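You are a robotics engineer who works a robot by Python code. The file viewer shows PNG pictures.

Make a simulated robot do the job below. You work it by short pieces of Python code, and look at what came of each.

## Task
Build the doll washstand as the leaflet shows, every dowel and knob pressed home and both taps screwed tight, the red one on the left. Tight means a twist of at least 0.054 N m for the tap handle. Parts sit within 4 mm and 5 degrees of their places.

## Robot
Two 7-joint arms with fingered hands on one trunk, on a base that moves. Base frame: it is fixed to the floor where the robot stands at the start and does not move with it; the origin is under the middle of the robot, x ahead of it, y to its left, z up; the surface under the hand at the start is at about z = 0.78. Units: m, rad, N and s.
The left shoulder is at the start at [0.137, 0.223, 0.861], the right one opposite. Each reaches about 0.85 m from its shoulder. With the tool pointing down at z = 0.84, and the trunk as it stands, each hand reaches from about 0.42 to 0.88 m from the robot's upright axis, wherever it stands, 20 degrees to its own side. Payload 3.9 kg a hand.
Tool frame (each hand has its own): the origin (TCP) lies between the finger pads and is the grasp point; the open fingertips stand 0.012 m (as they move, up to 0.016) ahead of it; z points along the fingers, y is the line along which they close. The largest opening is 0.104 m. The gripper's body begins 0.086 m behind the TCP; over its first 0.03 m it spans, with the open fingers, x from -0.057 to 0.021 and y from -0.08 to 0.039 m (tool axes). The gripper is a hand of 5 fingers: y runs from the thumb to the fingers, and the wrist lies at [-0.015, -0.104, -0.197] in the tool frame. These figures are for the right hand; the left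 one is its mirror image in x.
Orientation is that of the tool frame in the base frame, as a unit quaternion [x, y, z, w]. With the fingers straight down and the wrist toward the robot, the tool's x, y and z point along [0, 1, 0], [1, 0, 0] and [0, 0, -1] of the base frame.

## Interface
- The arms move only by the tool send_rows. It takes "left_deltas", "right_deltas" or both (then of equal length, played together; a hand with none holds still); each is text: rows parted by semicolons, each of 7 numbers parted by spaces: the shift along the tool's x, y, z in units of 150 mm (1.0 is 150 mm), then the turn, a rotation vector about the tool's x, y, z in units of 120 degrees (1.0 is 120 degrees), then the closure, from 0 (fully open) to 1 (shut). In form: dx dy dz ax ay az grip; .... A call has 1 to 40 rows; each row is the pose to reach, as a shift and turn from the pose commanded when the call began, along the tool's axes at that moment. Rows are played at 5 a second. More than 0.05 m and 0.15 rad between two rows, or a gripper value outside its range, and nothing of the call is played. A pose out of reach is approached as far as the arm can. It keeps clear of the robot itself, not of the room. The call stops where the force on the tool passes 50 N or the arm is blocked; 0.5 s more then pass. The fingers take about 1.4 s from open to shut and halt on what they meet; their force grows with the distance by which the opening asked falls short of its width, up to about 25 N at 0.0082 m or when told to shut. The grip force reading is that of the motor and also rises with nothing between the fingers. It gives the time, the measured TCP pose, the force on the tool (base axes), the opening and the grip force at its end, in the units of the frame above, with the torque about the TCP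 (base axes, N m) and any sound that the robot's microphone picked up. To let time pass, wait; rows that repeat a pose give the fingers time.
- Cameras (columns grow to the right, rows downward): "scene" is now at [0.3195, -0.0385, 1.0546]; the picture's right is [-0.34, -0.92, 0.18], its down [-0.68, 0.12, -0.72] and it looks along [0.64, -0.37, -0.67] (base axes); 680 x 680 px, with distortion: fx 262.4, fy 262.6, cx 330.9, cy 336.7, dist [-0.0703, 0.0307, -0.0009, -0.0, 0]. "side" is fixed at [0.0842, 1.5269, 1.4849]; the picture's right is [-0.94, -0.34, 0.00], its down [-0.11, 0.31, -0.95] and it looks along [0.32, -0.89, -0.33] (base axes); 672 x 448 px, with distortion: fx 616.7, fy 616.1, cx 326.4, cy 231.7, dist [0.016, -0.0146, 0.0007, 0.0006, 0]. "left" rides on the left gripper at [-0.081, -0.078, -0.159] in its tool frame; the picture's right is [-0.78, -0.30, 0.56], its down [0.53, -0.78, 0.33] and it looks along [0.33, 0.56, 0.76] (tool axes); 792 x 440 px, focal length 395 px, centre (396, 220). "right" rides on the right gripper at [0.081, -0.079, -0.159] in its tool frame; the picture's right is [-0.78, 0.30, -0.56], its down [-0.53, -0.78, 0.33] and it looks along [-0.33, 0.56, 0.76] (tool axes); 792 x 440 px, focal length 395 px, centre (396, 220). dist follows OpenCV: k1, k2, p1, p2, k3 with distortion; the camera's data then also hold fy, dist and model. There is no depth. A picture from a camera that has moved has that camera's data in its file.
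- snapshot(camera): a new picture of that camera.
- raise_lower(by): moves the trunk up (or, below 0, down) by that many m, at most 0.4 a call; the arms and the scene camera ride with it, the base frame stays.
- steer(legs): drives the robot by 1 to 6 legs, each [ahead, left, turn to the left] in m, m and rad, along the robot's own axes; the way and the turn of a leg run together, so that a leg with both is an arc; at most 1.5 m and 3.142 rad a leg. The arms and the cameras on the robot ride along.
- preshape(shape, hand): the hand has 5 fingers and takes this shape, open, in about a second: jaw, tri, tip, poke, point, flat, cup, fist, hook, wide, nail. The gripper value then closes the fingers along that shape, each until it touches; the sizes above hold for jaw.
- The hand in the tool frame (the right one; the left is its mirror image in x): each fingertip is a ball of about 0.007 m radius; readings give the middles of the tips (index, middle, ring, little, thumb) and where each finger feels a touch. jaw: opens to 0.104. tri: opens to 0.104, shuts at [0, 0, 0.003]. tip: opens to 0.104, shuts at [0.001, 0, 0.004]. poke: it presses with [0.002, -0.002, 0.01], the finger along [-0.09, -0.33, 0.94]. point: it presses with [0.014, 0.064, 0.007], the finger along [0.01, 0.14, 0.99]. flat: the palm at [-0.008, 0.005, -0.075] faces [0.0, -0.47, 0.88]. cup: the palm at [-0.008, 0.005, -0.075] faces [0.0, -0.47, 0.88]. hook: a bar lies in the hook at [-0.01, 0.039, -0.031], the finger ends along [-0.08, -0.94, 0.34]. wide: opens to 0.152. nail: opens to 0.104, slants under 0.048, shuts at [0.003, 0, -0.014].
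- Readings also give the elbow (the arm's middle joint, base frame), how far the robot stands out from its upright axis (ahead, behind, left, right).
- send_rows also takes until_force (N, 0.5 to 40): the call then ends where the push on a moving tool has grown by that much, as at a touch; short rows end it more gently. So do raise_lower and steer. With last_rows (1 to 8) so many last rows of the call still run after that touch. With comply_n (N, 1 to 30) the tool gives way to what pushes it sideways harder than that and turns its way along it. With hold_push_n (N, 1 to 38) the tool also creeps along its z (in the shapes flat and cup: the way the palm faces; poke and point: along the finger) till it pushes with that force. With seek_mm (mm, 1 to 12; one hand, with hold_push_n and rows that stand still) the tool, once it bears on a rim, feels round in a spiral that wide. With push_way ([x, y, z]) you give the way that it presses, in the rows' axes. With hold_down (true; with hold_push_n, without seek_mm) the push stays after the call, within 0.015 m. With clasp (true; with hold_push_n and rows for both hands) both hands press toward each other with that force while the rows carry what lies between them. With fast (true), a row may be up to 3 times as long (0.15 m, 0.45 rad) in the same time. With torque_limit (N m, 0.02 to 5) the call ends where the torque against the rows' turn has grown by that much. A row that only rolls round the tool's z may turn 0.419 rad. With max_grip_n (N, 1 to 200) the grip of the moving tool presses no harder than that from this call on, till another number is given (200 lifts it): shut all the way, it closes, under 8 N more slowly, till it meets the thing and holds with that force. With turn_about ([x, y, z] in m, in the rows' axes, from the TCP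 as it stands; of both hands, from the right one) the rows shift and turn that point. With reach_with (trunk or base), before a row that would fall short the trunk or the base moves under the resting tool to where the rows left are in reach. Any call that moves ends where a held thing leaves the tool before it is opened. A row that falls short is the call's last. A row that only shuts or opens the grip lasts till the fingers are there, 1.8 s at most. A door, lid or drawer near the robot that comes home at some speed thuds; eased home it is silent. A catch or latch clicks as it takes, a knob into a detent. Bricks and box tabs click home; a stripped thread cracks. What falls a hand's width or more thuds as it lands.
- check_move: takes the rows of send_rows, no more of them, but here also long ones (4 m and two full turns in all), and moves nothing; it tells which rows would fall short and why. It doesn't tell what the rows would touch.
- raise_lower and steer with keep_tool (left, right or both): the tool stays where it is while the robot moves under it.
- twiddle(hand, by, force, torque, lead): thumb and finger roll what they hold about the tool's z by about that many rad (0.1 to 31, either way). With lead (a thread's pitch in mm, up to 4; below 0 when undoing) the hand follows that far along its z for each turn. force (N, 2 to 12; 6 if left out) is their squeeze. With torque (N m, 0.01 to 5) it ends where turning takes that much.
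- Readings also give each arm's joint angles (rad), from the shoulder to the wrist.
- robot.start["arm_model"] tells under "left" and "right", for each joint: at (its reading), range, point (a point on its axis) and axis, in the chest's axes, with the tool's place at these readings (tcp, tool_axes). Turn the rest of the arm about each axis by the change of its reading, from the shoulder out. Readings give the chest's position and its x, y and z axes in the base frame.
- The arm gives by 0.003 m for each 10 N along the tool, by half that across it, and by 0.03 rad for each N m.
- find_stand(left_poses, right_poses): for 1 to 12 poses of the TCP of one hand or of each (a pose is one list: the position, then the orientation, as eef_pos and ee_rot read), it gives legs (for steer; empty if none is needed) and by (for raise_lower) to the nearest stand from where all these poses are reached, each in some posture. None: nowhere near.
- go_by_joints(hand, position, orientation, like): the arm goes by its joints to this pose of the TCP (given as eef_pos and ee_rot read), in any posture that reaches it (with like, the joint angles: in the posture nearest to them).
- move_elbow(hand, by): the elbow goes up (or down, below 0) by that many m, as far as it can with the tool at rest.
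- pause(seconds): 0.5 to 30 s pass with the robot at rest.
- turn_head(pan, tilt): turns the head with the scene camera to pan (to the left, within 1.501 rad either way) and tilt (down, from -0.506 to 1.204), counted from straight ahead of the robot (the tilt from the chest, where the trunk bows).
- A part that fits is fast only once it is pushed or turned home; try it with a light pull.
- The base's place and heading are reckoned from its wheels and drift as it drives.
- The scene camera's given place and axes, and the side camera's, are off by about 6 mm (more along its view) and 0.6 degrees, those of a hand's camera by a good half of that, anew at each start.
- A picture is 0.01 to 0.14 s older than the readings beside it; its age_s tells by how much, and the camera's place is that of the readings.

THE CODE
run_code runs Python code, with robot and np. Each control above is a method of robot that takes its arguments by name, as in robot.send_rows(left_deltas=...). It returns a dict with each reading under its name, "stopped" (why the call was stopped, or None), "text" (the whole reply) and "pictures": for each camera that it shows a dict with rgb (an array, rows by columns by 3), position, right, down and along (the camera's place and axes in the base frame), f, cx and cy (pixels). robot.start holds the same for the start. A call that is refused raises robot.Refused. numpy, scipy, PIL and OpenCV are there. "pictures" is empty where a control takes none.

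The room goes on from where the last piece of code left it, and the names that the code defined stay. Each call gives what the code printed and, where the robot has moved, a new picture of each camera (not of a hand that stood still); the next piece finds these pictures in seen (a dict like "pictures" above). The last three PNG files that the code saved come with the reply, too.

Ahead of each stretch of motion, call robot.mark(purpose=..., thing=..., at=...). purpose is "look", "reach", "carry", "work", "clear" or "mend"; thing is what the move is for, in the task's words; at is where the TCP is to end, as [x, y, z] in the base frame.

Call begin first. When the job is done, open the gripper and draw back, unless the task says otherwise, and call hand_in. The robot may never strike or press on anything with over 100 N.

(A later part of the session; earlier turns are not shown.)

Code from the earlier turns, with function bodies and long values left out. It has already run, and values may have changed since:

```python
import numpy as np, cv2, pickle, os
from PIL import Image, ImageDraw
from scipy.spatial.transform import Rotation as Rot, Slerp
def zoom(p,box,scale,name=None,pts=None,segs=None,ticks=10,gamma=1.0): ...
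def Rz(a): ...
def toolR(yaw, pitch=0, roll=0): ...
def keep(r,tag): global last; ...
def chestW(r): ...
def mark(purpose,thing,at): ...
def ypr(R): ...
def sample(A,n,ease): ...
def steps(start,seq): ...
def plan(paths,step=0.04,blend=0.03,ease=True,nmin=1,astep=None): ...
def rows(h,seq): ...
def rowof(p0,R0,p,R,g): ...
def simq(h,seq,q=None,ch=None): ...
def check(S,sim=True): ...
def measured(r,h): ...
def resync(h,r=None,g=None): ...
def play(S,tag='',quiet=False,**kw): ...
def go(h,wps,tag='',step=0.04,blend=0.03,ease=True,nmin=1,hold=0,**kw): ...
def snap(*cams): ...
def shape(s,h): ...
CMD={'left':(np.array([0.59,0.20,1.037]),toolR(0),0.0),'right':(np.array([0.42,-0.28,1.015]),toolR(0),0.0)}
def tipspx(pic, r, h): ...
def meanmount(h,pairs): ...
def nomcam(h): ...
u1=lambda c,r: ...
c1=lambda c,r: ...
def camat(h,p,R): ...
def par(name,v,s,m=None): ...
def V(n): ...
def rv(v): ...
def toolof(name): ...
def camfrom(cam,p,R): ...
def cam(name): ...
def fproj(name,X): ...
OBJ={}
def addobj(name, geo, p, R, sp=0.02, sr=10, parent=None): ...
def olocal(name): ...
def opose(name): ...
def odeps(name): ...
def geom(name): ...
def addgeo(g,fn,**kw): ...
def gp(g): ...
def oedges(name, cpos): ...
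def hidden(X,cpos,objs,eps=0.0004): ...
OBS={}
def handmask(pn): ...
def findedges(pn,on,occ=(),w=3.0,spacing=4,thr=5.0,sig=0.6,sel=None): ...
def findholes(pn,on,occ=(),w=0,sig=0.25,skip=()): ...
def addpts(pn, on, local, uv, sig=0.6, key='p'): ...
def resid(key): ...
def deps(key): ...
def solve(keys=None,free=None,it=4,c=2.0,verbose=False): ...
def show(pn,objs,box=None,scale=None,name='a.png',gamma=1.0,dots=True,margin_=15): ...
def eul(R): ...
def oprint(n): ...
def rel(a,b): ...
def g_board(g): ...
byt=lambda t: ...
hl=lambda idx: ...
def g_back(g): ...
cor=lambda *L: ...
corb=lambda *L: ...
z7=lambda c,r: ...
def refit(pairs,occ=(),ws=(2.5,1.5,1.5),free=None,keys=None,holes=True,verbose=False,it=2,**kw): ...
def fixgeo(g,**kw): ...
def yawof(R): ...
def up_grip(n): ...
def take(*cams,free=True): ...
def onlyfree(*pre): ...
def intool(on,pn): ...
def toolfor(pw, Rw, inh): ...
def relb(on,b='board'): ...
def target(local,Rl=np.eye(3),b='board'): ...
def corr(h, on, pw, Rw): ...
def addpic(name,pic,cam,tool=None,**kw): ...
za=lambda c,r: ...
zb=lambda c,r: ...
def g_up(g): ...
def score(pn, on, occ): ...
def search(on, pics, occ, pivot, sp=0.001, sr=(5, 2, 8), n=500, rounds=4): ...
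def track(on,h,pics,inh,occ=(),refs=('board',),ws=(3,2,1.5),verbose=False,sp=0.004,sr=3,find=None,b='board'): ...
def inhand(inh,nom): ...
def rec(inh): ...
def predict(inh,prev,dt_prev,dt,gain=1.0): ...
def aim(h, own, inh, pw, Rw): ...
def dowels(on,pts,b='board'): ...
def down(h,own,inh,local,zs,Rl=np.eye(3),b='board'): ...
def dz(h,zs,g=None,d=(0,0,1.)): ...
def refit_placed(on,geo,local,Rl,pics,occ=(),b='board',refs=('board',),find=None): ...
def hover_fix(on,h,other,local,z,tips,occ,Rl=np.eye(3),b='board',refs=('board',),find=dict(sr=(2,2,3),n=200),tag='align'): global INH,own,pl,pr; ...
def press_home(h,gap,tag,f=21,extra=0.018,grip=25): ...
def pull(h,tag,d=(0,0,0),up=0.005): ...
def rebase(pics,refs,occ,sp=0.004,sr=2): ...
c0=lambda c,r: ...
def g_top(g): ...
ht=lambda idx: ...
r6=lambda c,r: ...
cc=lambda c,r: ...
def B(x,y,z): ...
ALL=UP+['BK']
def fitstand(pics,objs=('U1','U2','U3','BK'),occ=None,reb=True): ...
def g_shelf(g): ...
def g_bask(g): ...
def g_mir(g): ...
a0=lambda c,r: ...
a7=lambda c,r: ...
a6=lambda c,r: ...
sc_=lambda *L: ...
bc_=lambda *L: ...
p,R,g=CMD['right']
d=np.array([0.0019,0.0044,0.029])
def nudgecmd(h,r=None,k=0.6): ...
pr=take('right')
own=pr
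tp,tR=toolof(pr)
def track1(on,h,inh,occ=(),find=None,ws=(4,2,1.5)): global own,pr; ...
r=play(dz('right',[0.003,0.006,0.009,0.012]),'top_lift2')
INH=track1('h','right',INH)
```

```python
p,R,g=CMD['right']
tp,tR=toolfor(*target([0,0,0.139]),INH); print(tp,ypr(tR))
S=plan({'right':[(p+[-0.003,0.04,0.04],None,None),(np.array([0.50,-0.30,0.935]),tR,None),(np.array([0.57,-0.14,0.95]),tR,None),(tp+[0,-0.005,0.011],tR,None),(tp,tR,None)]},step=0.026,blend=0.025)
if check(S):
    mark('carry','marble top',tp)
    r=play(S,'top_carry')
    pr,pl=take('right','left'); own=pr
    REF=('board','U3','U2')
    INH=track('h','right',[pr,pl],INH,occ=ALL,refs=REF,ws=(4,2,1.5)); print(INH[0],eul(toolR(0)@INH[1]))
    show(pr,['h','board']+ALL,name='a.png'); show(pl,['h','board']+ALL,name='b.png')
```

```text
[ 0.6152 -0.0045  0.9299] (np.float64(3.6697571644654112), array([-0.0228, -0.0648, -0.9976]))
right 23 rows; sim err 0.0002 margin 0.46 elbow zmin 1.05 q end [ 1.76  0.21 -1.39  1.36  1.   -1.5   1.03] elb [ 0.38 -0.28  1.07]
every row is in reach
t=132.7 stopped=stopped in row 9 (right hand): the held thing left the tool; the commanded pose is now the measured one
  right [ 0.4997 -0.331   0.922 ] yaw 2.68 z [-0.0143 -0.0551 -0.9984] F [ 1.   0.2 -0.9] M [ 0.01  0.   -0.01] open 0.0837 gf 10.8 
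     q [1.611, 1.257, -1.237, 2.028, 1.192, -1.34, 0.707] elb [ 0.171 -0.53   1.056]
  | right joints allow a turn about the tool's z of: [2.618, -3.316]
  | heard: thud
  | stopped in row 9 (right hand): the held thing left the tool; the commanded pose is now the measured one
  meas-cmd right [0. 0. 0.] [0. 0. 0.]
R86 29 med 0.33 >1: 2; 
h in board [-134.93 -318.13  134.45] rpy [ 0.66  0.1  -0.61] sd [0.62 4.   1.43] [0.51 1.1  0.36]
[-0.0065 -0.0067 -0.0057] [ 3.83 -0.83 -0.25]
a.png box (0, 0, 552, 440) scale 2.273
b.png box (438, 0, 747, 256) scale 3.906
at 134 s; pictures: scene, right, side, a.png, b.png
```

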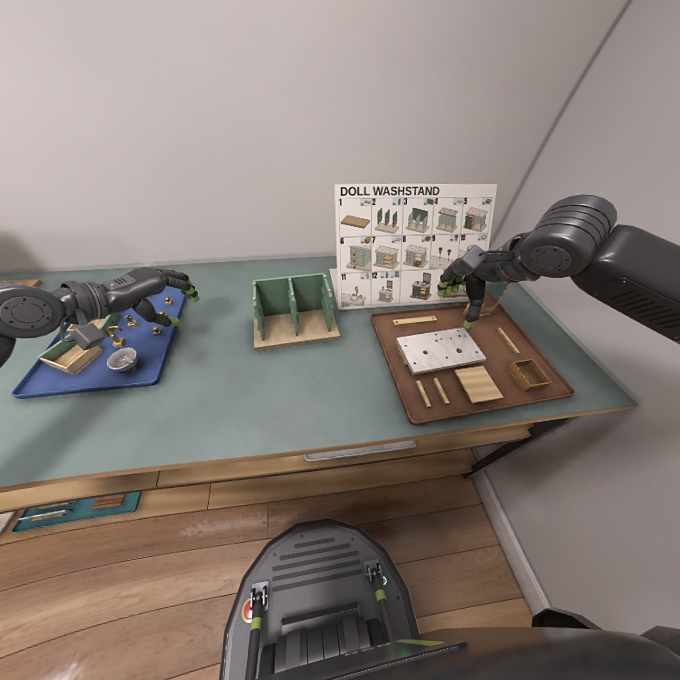

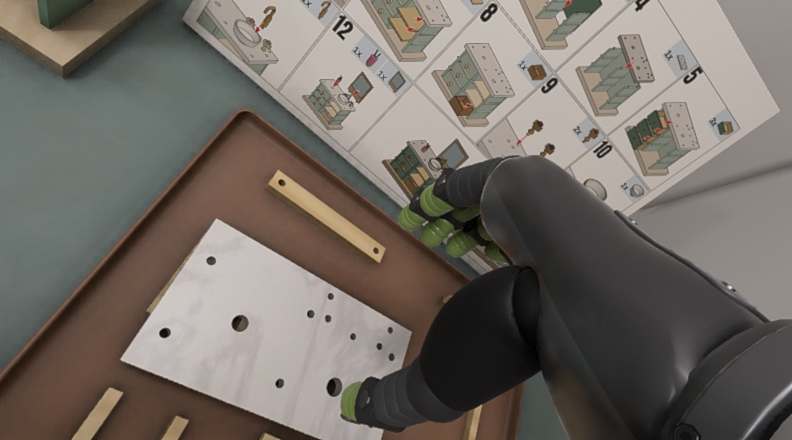

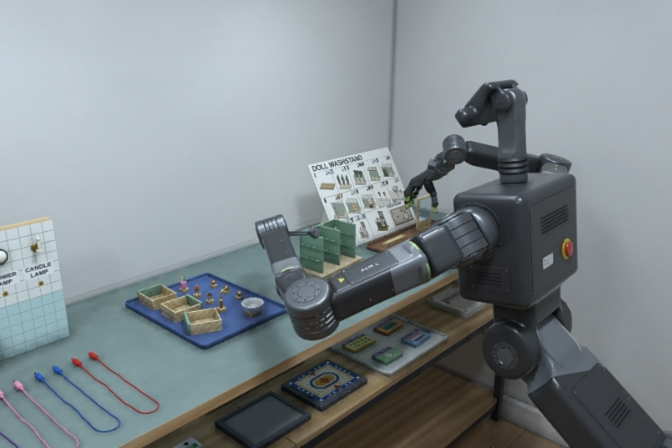

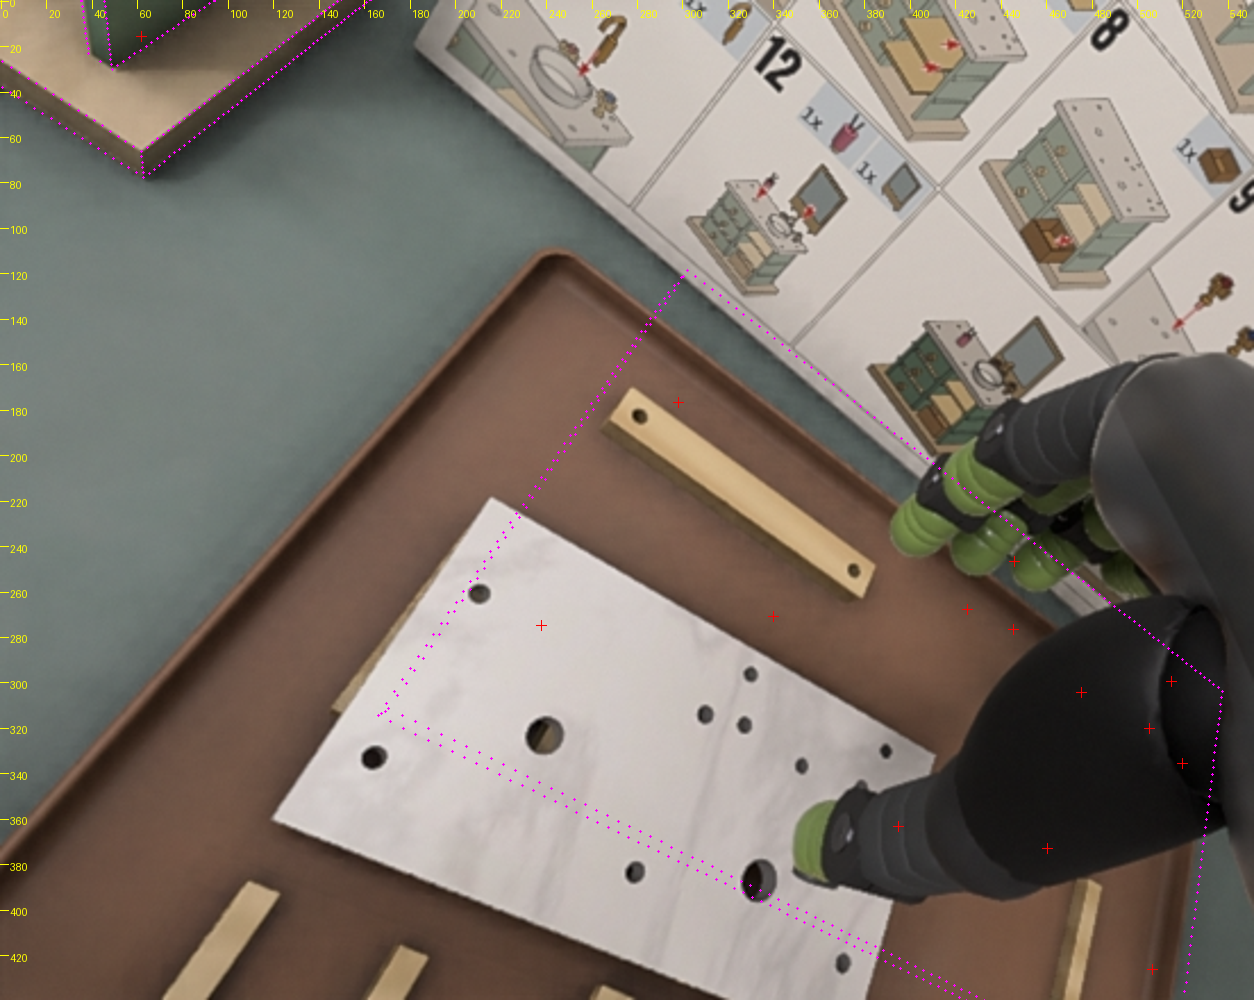

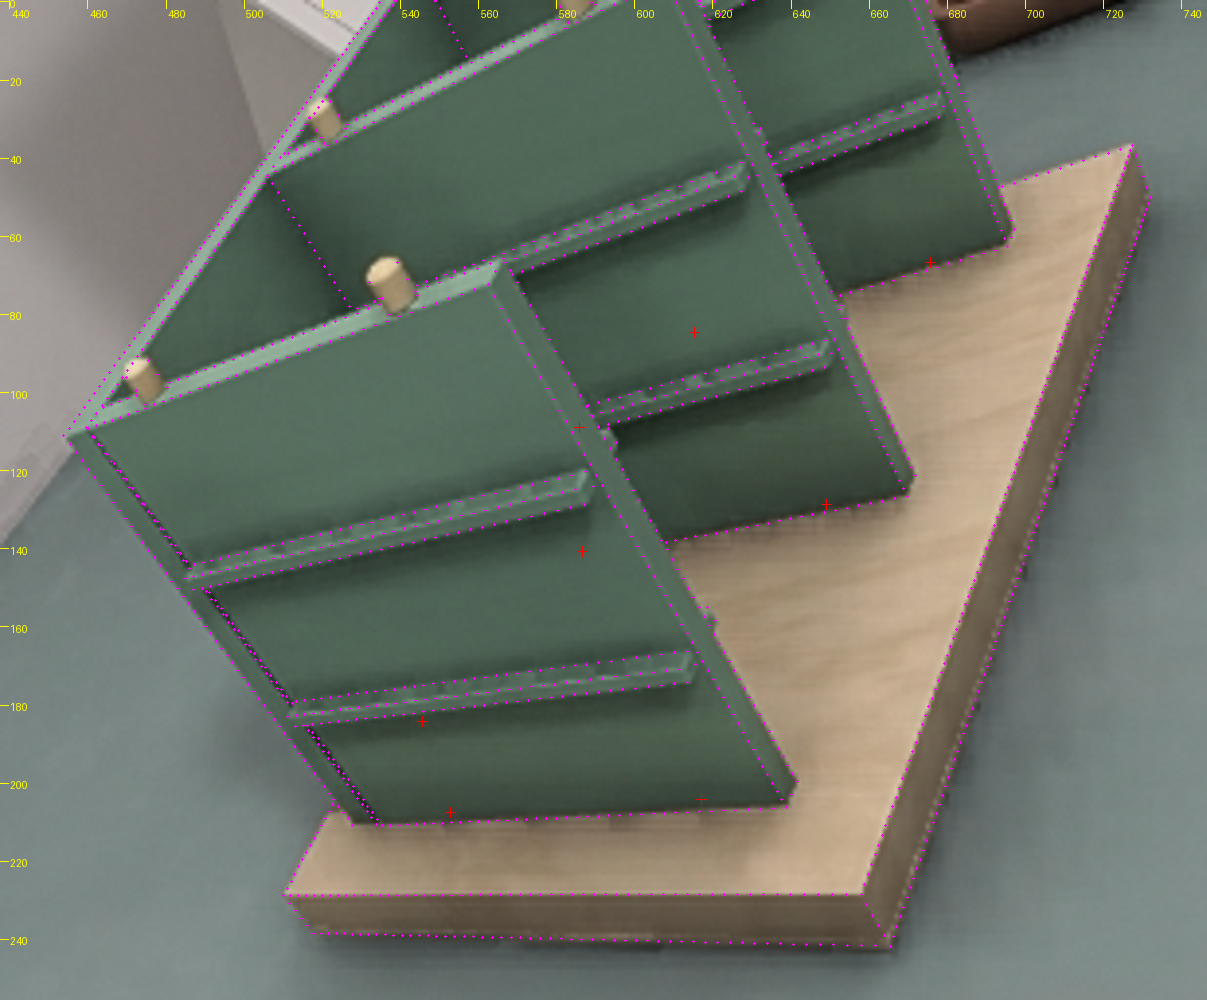

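```python
s_=snap('scene','side'); 
zoom(s_['scene'],(0,0,680,680),2,'a.png',ticks=40,gamma=0.8)
zoom(s_['scene'],(340,260,680,680),3,'b.png',ticks=20,gamma=0.7)
zoom(s_['side'],(300,180,672,448),3.7,'c.png',ticks=20,gamma=0.7)
```

```text
at 134 s; pictures: a.png, b.png, c.png
```

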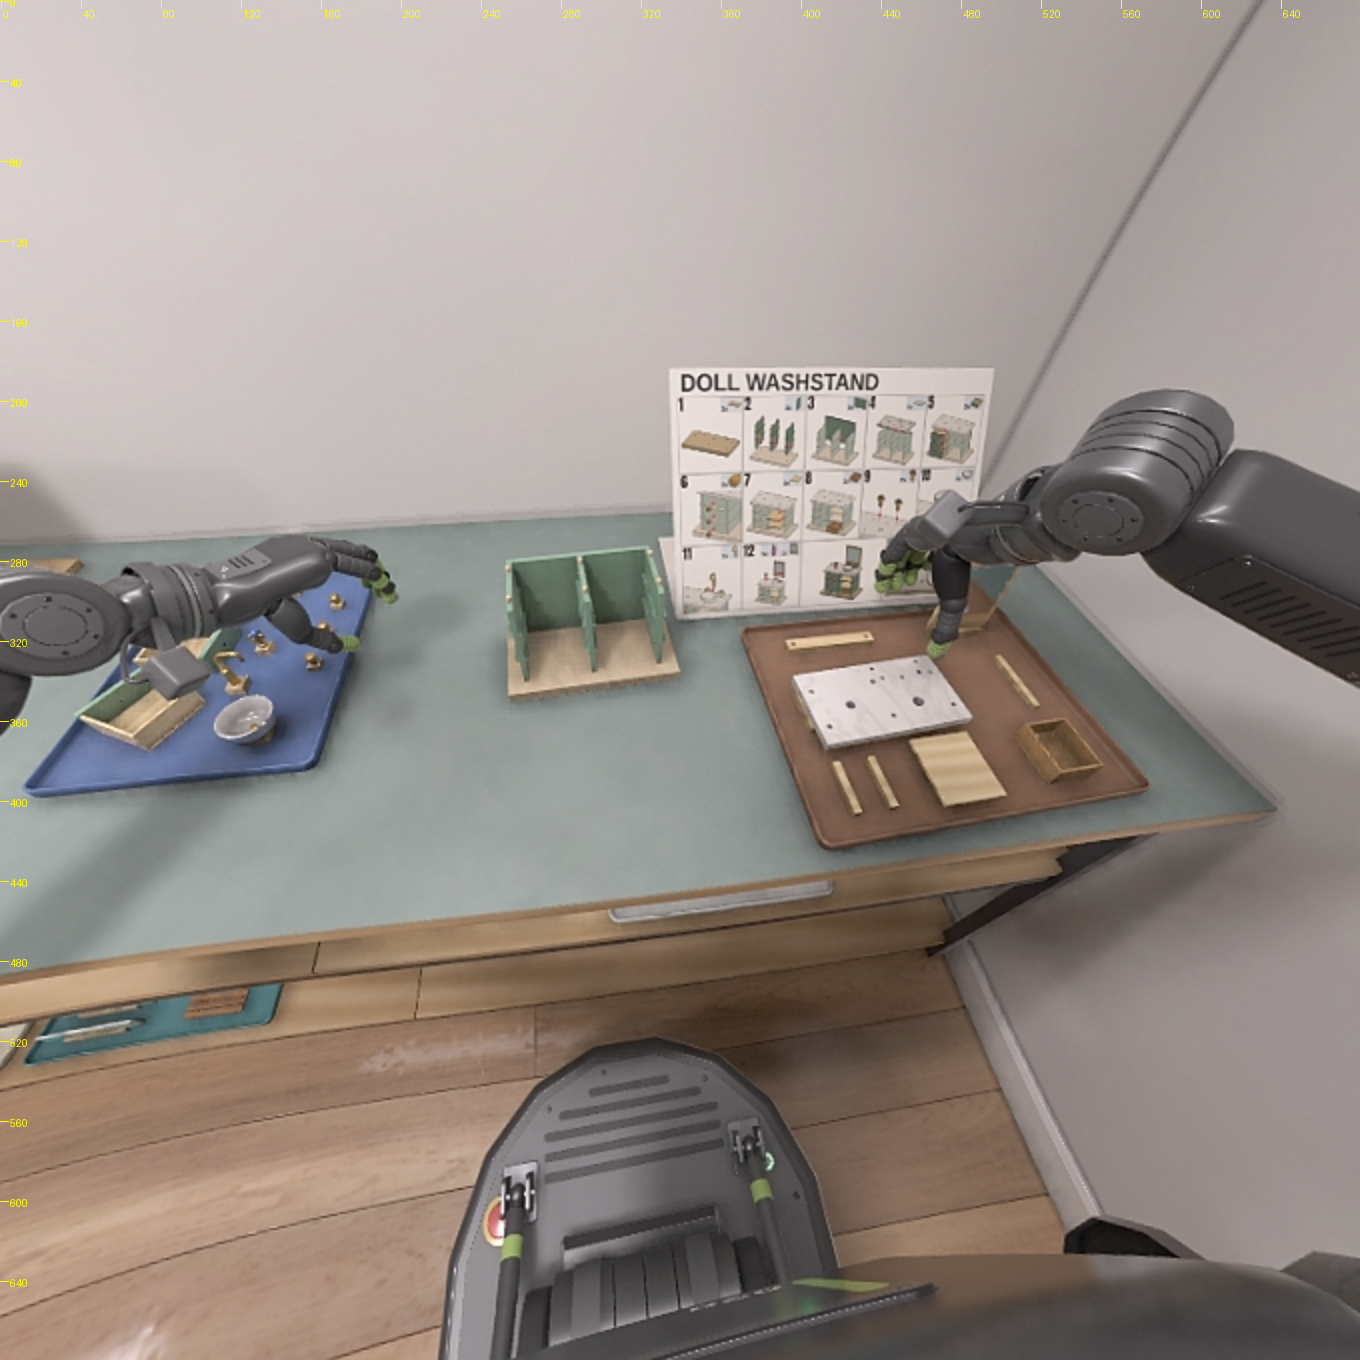

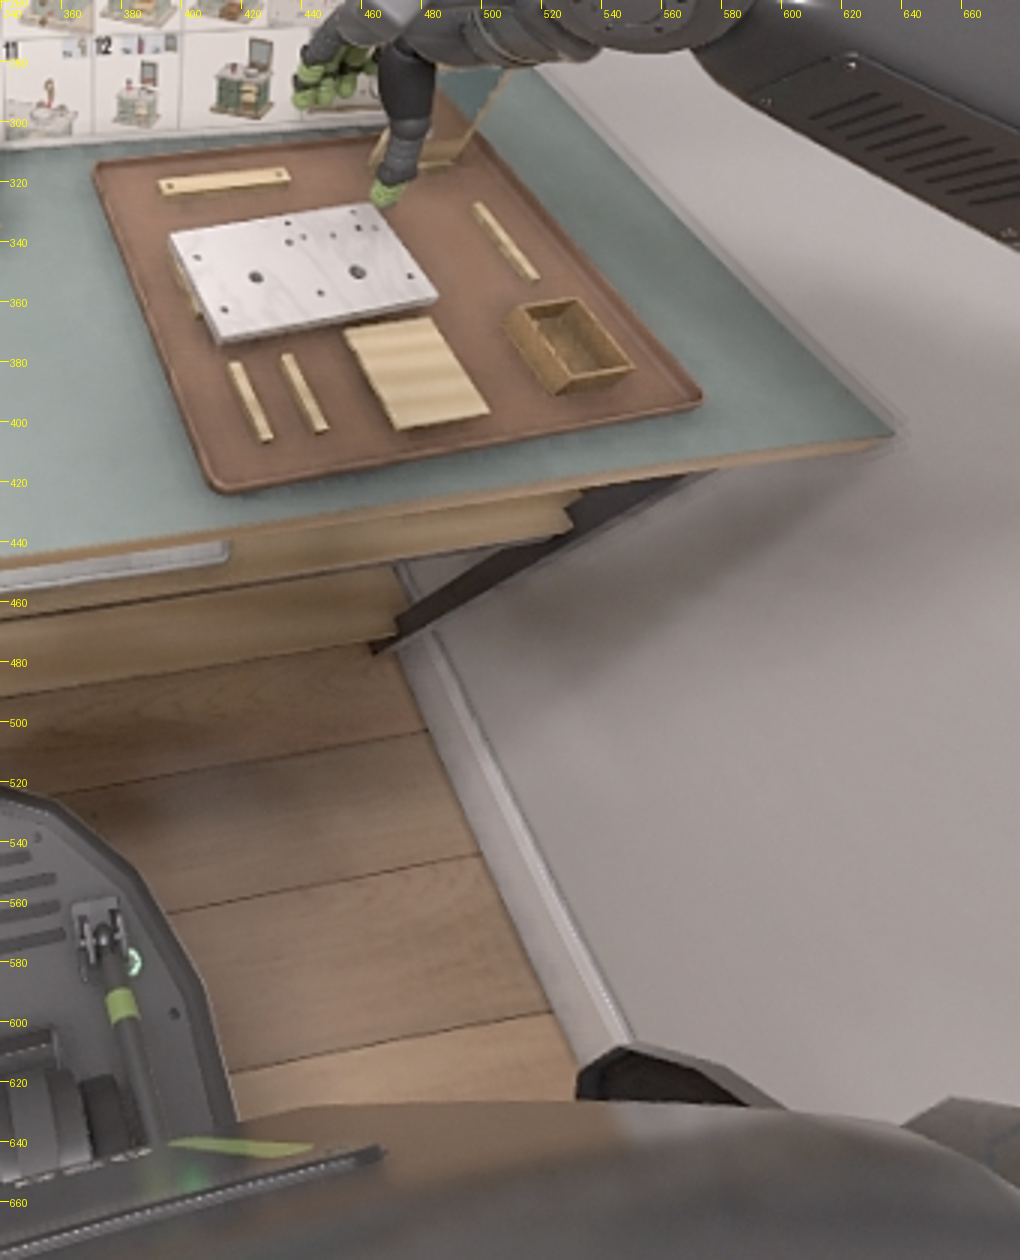

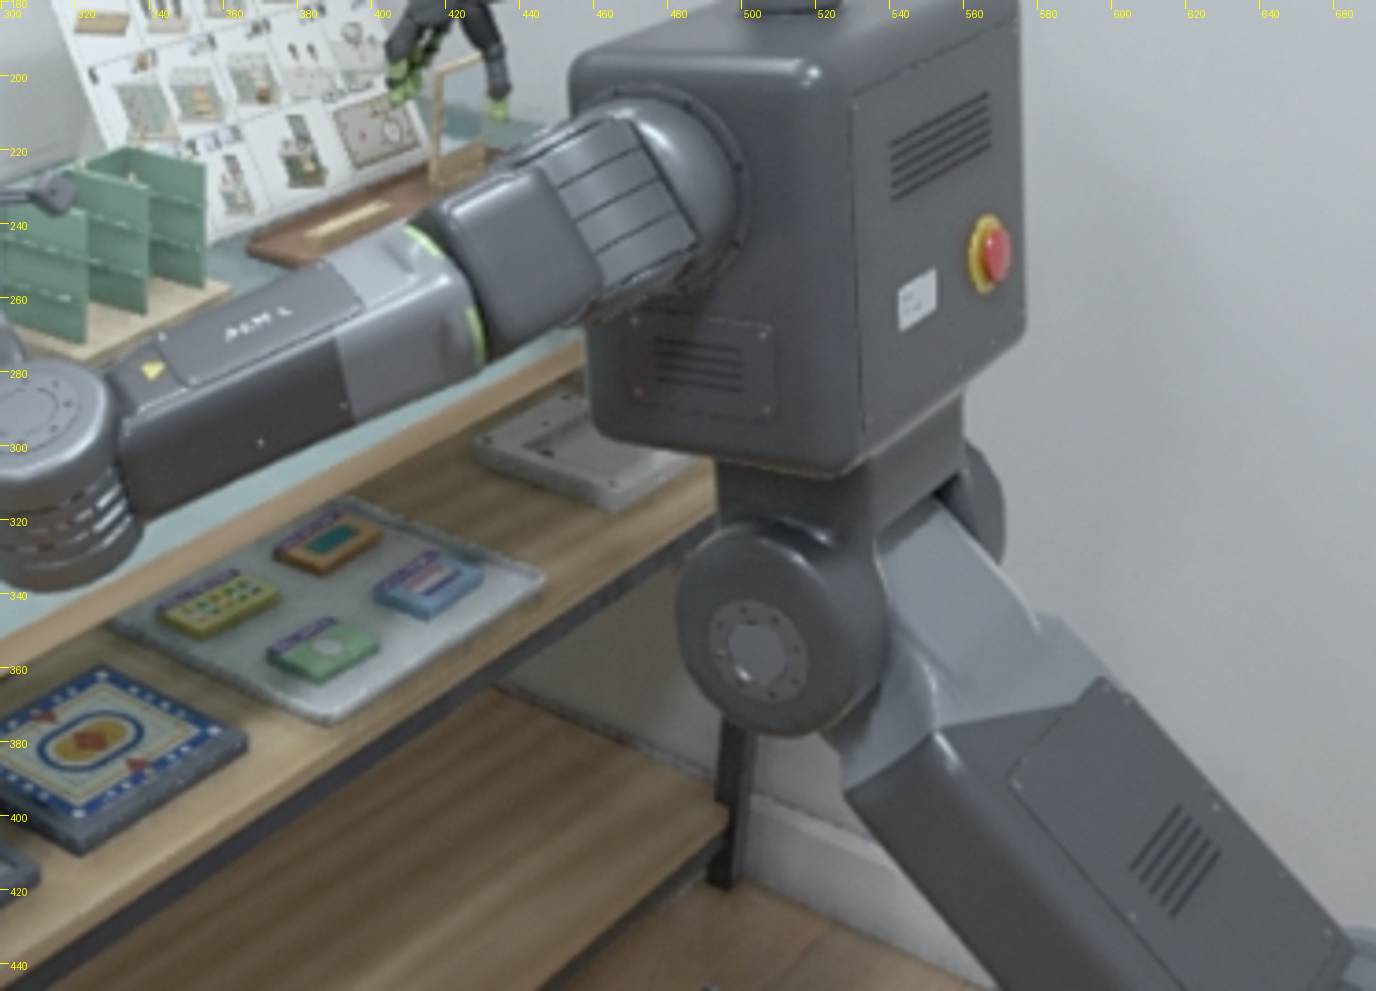

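```python
fs=sorted(os.listdir('pics')); print(fs[-24:])
def load(n): return np.array(Image.open('pics/'+n).convert('RGB'))
sc=[f for f in fs if f.endswith('scene.png')]; sd=[f for f in fs if f.endswith('side.png')]
print(sc[-4:],sd[-4:])
def diffimg(a,b,align=True):
    a=a.astype(np.float32); b=b.astype(np.float32)
    b=b*(np.median(a,(0,1))/np.median(b,(0,1)))
    if align:
        ga=cv2.cvtColor(a.astype(np.uint8),cv2.COLOR_RGB2GRAY); gb_=cv2.cvtColor(np.clip(b,0,255).astype(np.uint8),cv2.COLOR_RGB2GRAY)
        fl=cv2.calcOpticalFlowFarneback(ga,gb_,None,0.5,3,61,3,7,1.5,0); Y,X=np.mgrid[:a.shape[0],:a.shape[1]].astype(np.float32)
        b=cv2.remap(b,X+fl[...,0],Y+fl[...,1],cv2.INTER_LINEAR)
    return np.clip(np.abs(cv2.GaussianBlur(a-b,(0,0),1))*6,0,255).astype(np.uint8)
Image.fromarray(diffimg(s_['scene']['rgb'],load(sc[-3]))).resize((1360,1360)).save('a.png')
Image.fromarray(diffimg(s_['side']['rgb'],load(sd[-3]),False)).resize((1344,896)).save('b.png')
for k in [k for k in OBS if k[1]=='h']: del OBS[k]
refit([(pr,'board'),(pr,'U1')],occ=ALL,ws=(3,1.5),free=['pic:'+pr])
addobj('tp2','top',[0.49,-0.33,0.804],Rz(3),0.03,[3,3,10])
Rp=cam(pr); addpts(pr,'tp2',ht([0,1,2,3,6,8,9,11]),[(164,333),(211,261),(280,383),(310,314),(240,324),(328,319),(353,337),(330,296)],1.0)
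solve([(pr,'tp2','p')],['obj:tp2'],it=8,c=10); refit([(pr,'tp2')],occ=['tp2'],ws=(2,1.5),free=['obj:tp2'],verbose=True); oprint('tp2')
zoom(Rp,(100,200,420,440),4,'c.png',gamma=0.7,ticks=20)
```

```text
['229_left.json', '229_left.png', '229_right.json', '229_right.png', '229_scene.json', '229_scene.png', '229_side.json', '229_side.png', '232_right.json', '232_right.png', '233_left.json', '233_left.png', '234_left.json', '234_left.png', '234_right.json', '234_right.png', '234_scene.json', '234_scene.png', '234_side.json', '234_side.png', '235_scene.json', '235_scene.png', '236_side.json', '236_side.png']
['226_scene.png', '229_scene.png', '234_scene.png', '235_scene.png'] ['226_side.png', '229_side.png', '234_side.png', '236_side.png']
('R86', 'tp2', 'p') 16 med 0.25 px, >1px: 1
('R86', 'tp2', 'e') 68 med 0.05 px, >1px: 0
('R86', 'tp2', 'h') 22 med 0.10 px, >1px: 0
tp2 [ 481.1 -335.8  804. ] rpy [-0.08  0.21  3.72] sd [0.09 0.09 0.31] [0.17 0.22 0.06]
at 134 s; pictures: a.png, b.png, c.png
```

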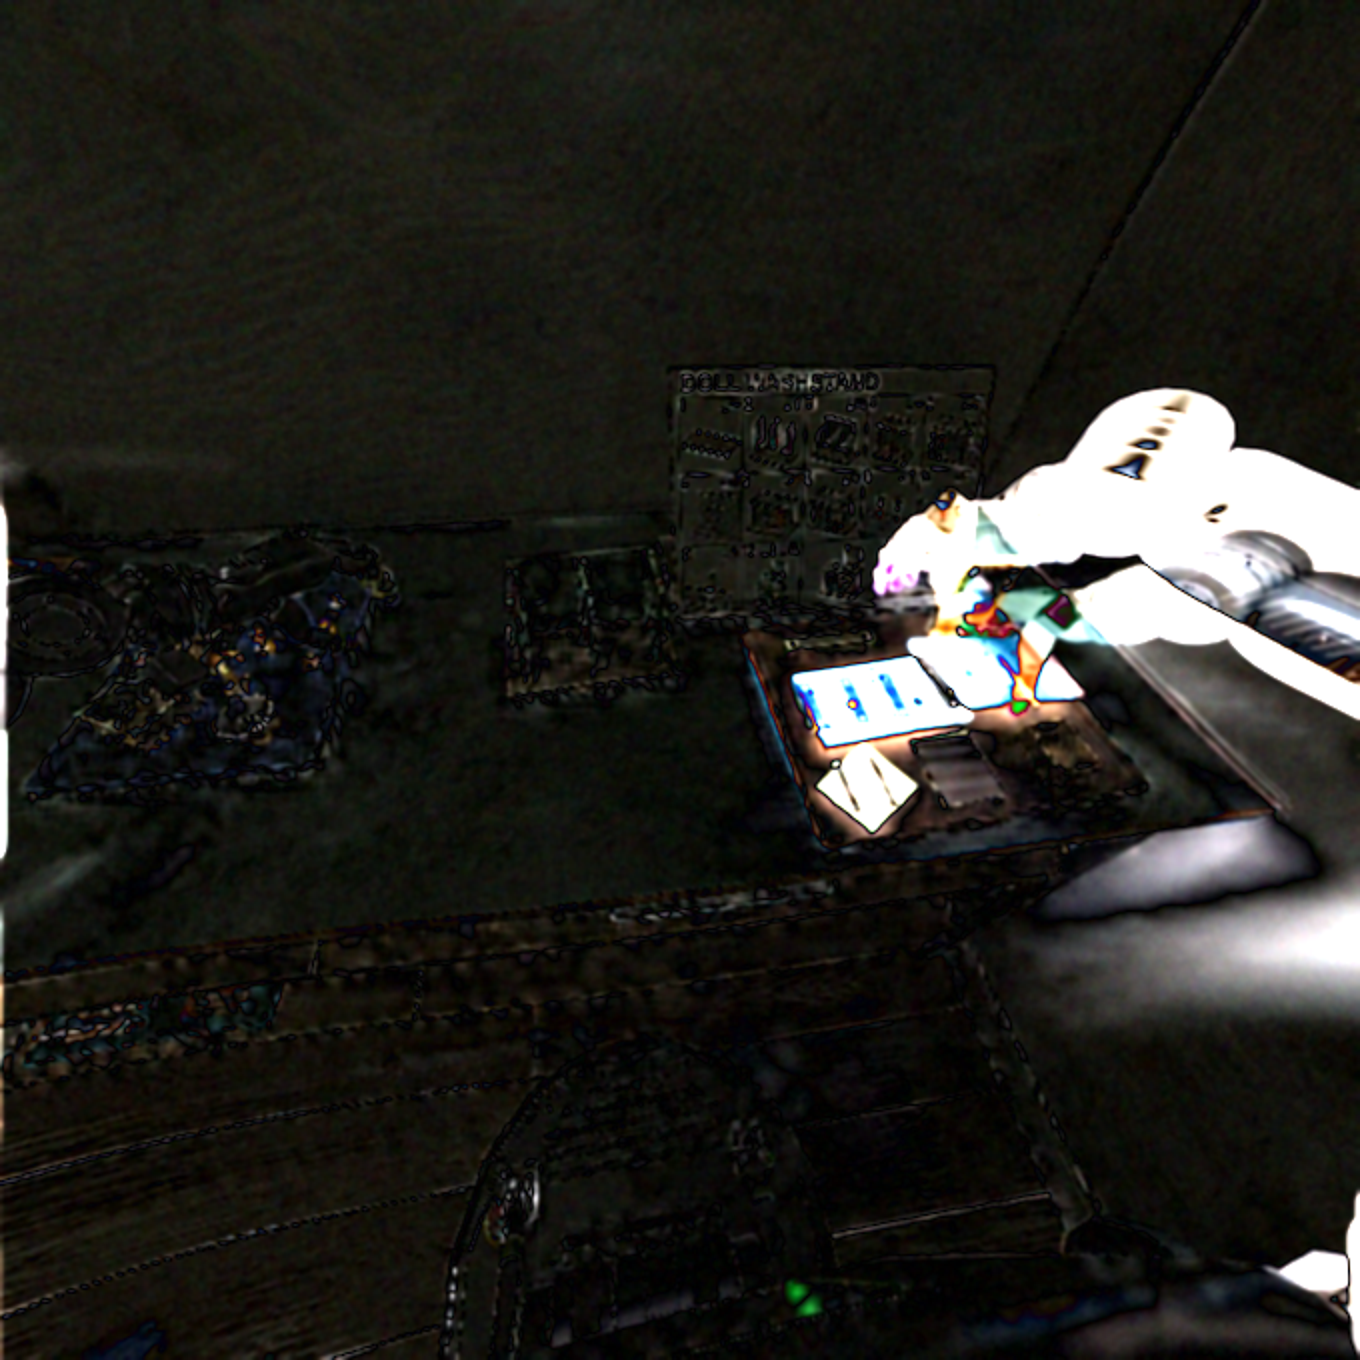

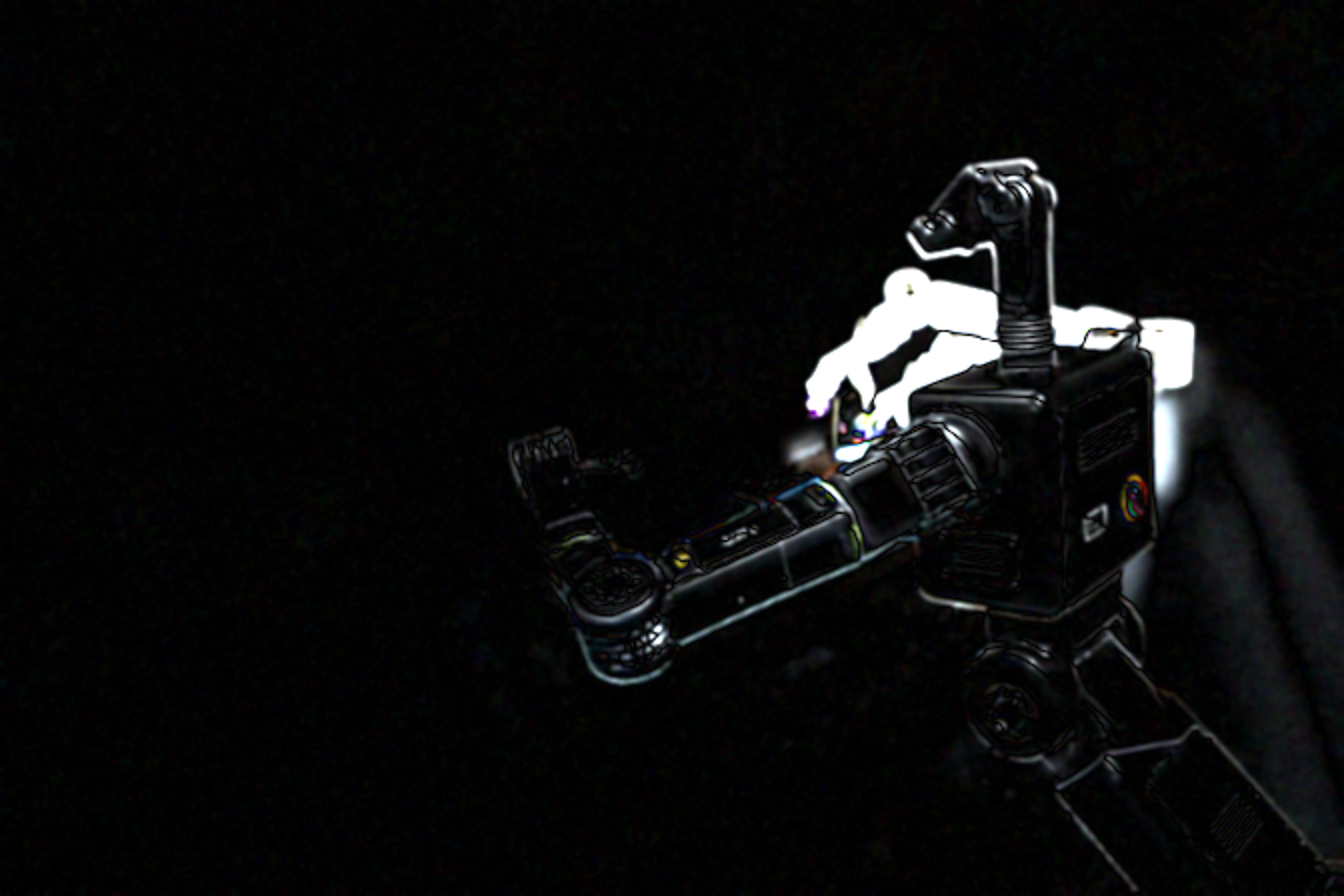

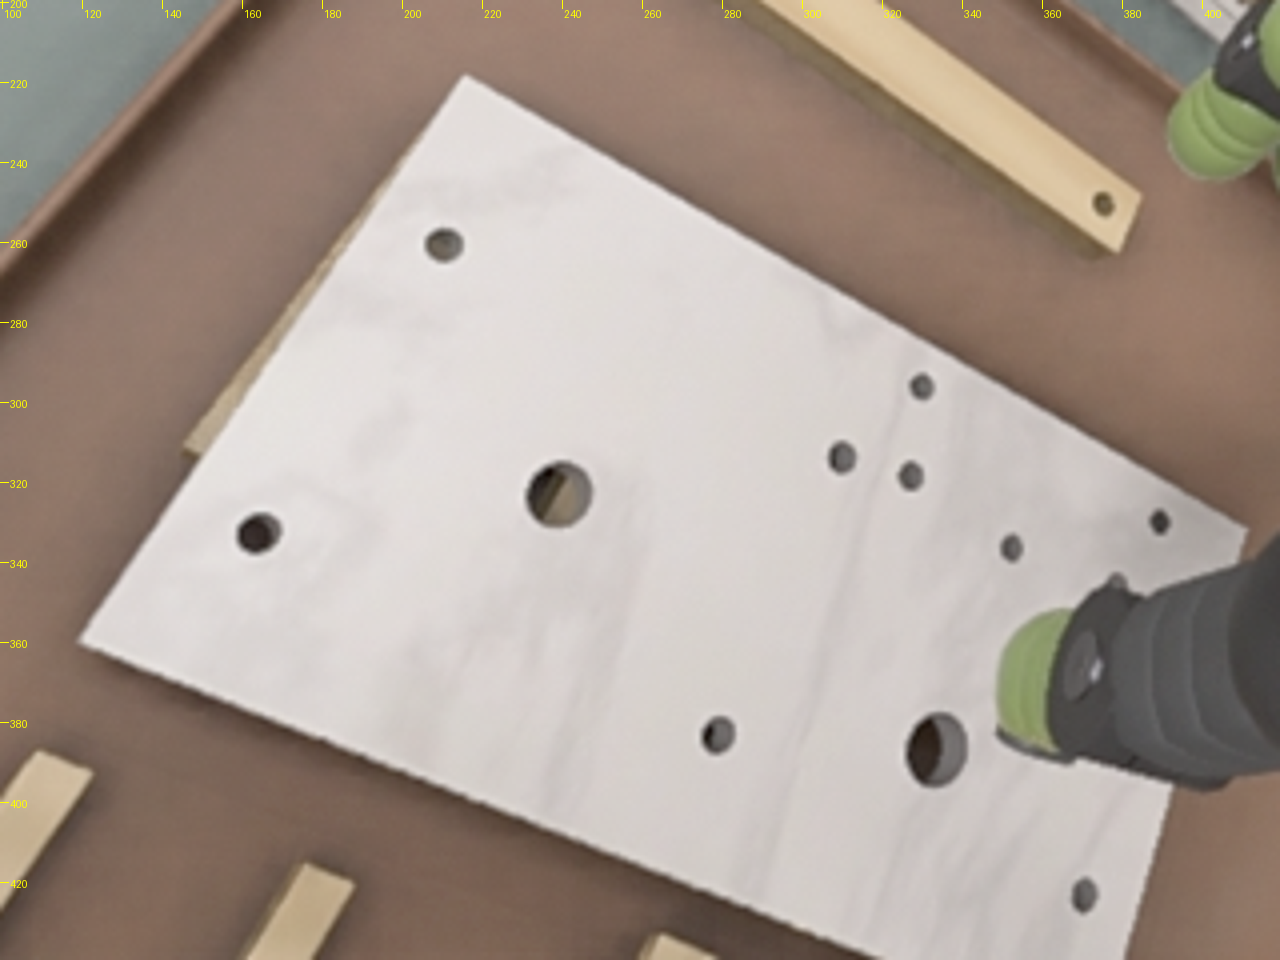

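```python
import os
PP=snap('scene','right','left','side')
zoom(PP['scene'],(0,0,680,680),2,'a.png',ticks=40,gamma=0.8)
zoom(PP['right'],(0,0,792,440),1.8,'b.png',ticks=40)
zoom(PP['side'],(0,0,672,448),2.2,'c.png',ticks=40)
print(os.listdir('pics')[-20:], len(os.listdir('pics')))
```

```text
['187_right.png', '157_side.json', '069_side.json', '035_scene.png', '001_scene.json', '094_left.json', '119_left.json', '025_right.png', '000_right.json', '203_left.png', '194_right.png', '219_side.json', '000_side.png', '126_right.png', '164_side.json', '019_scene.png', '212_right.png', '069_right.png', '084_left.png', '238_right.png'] 568
at 134 s; pictures: a.png, b.png, c.png
```

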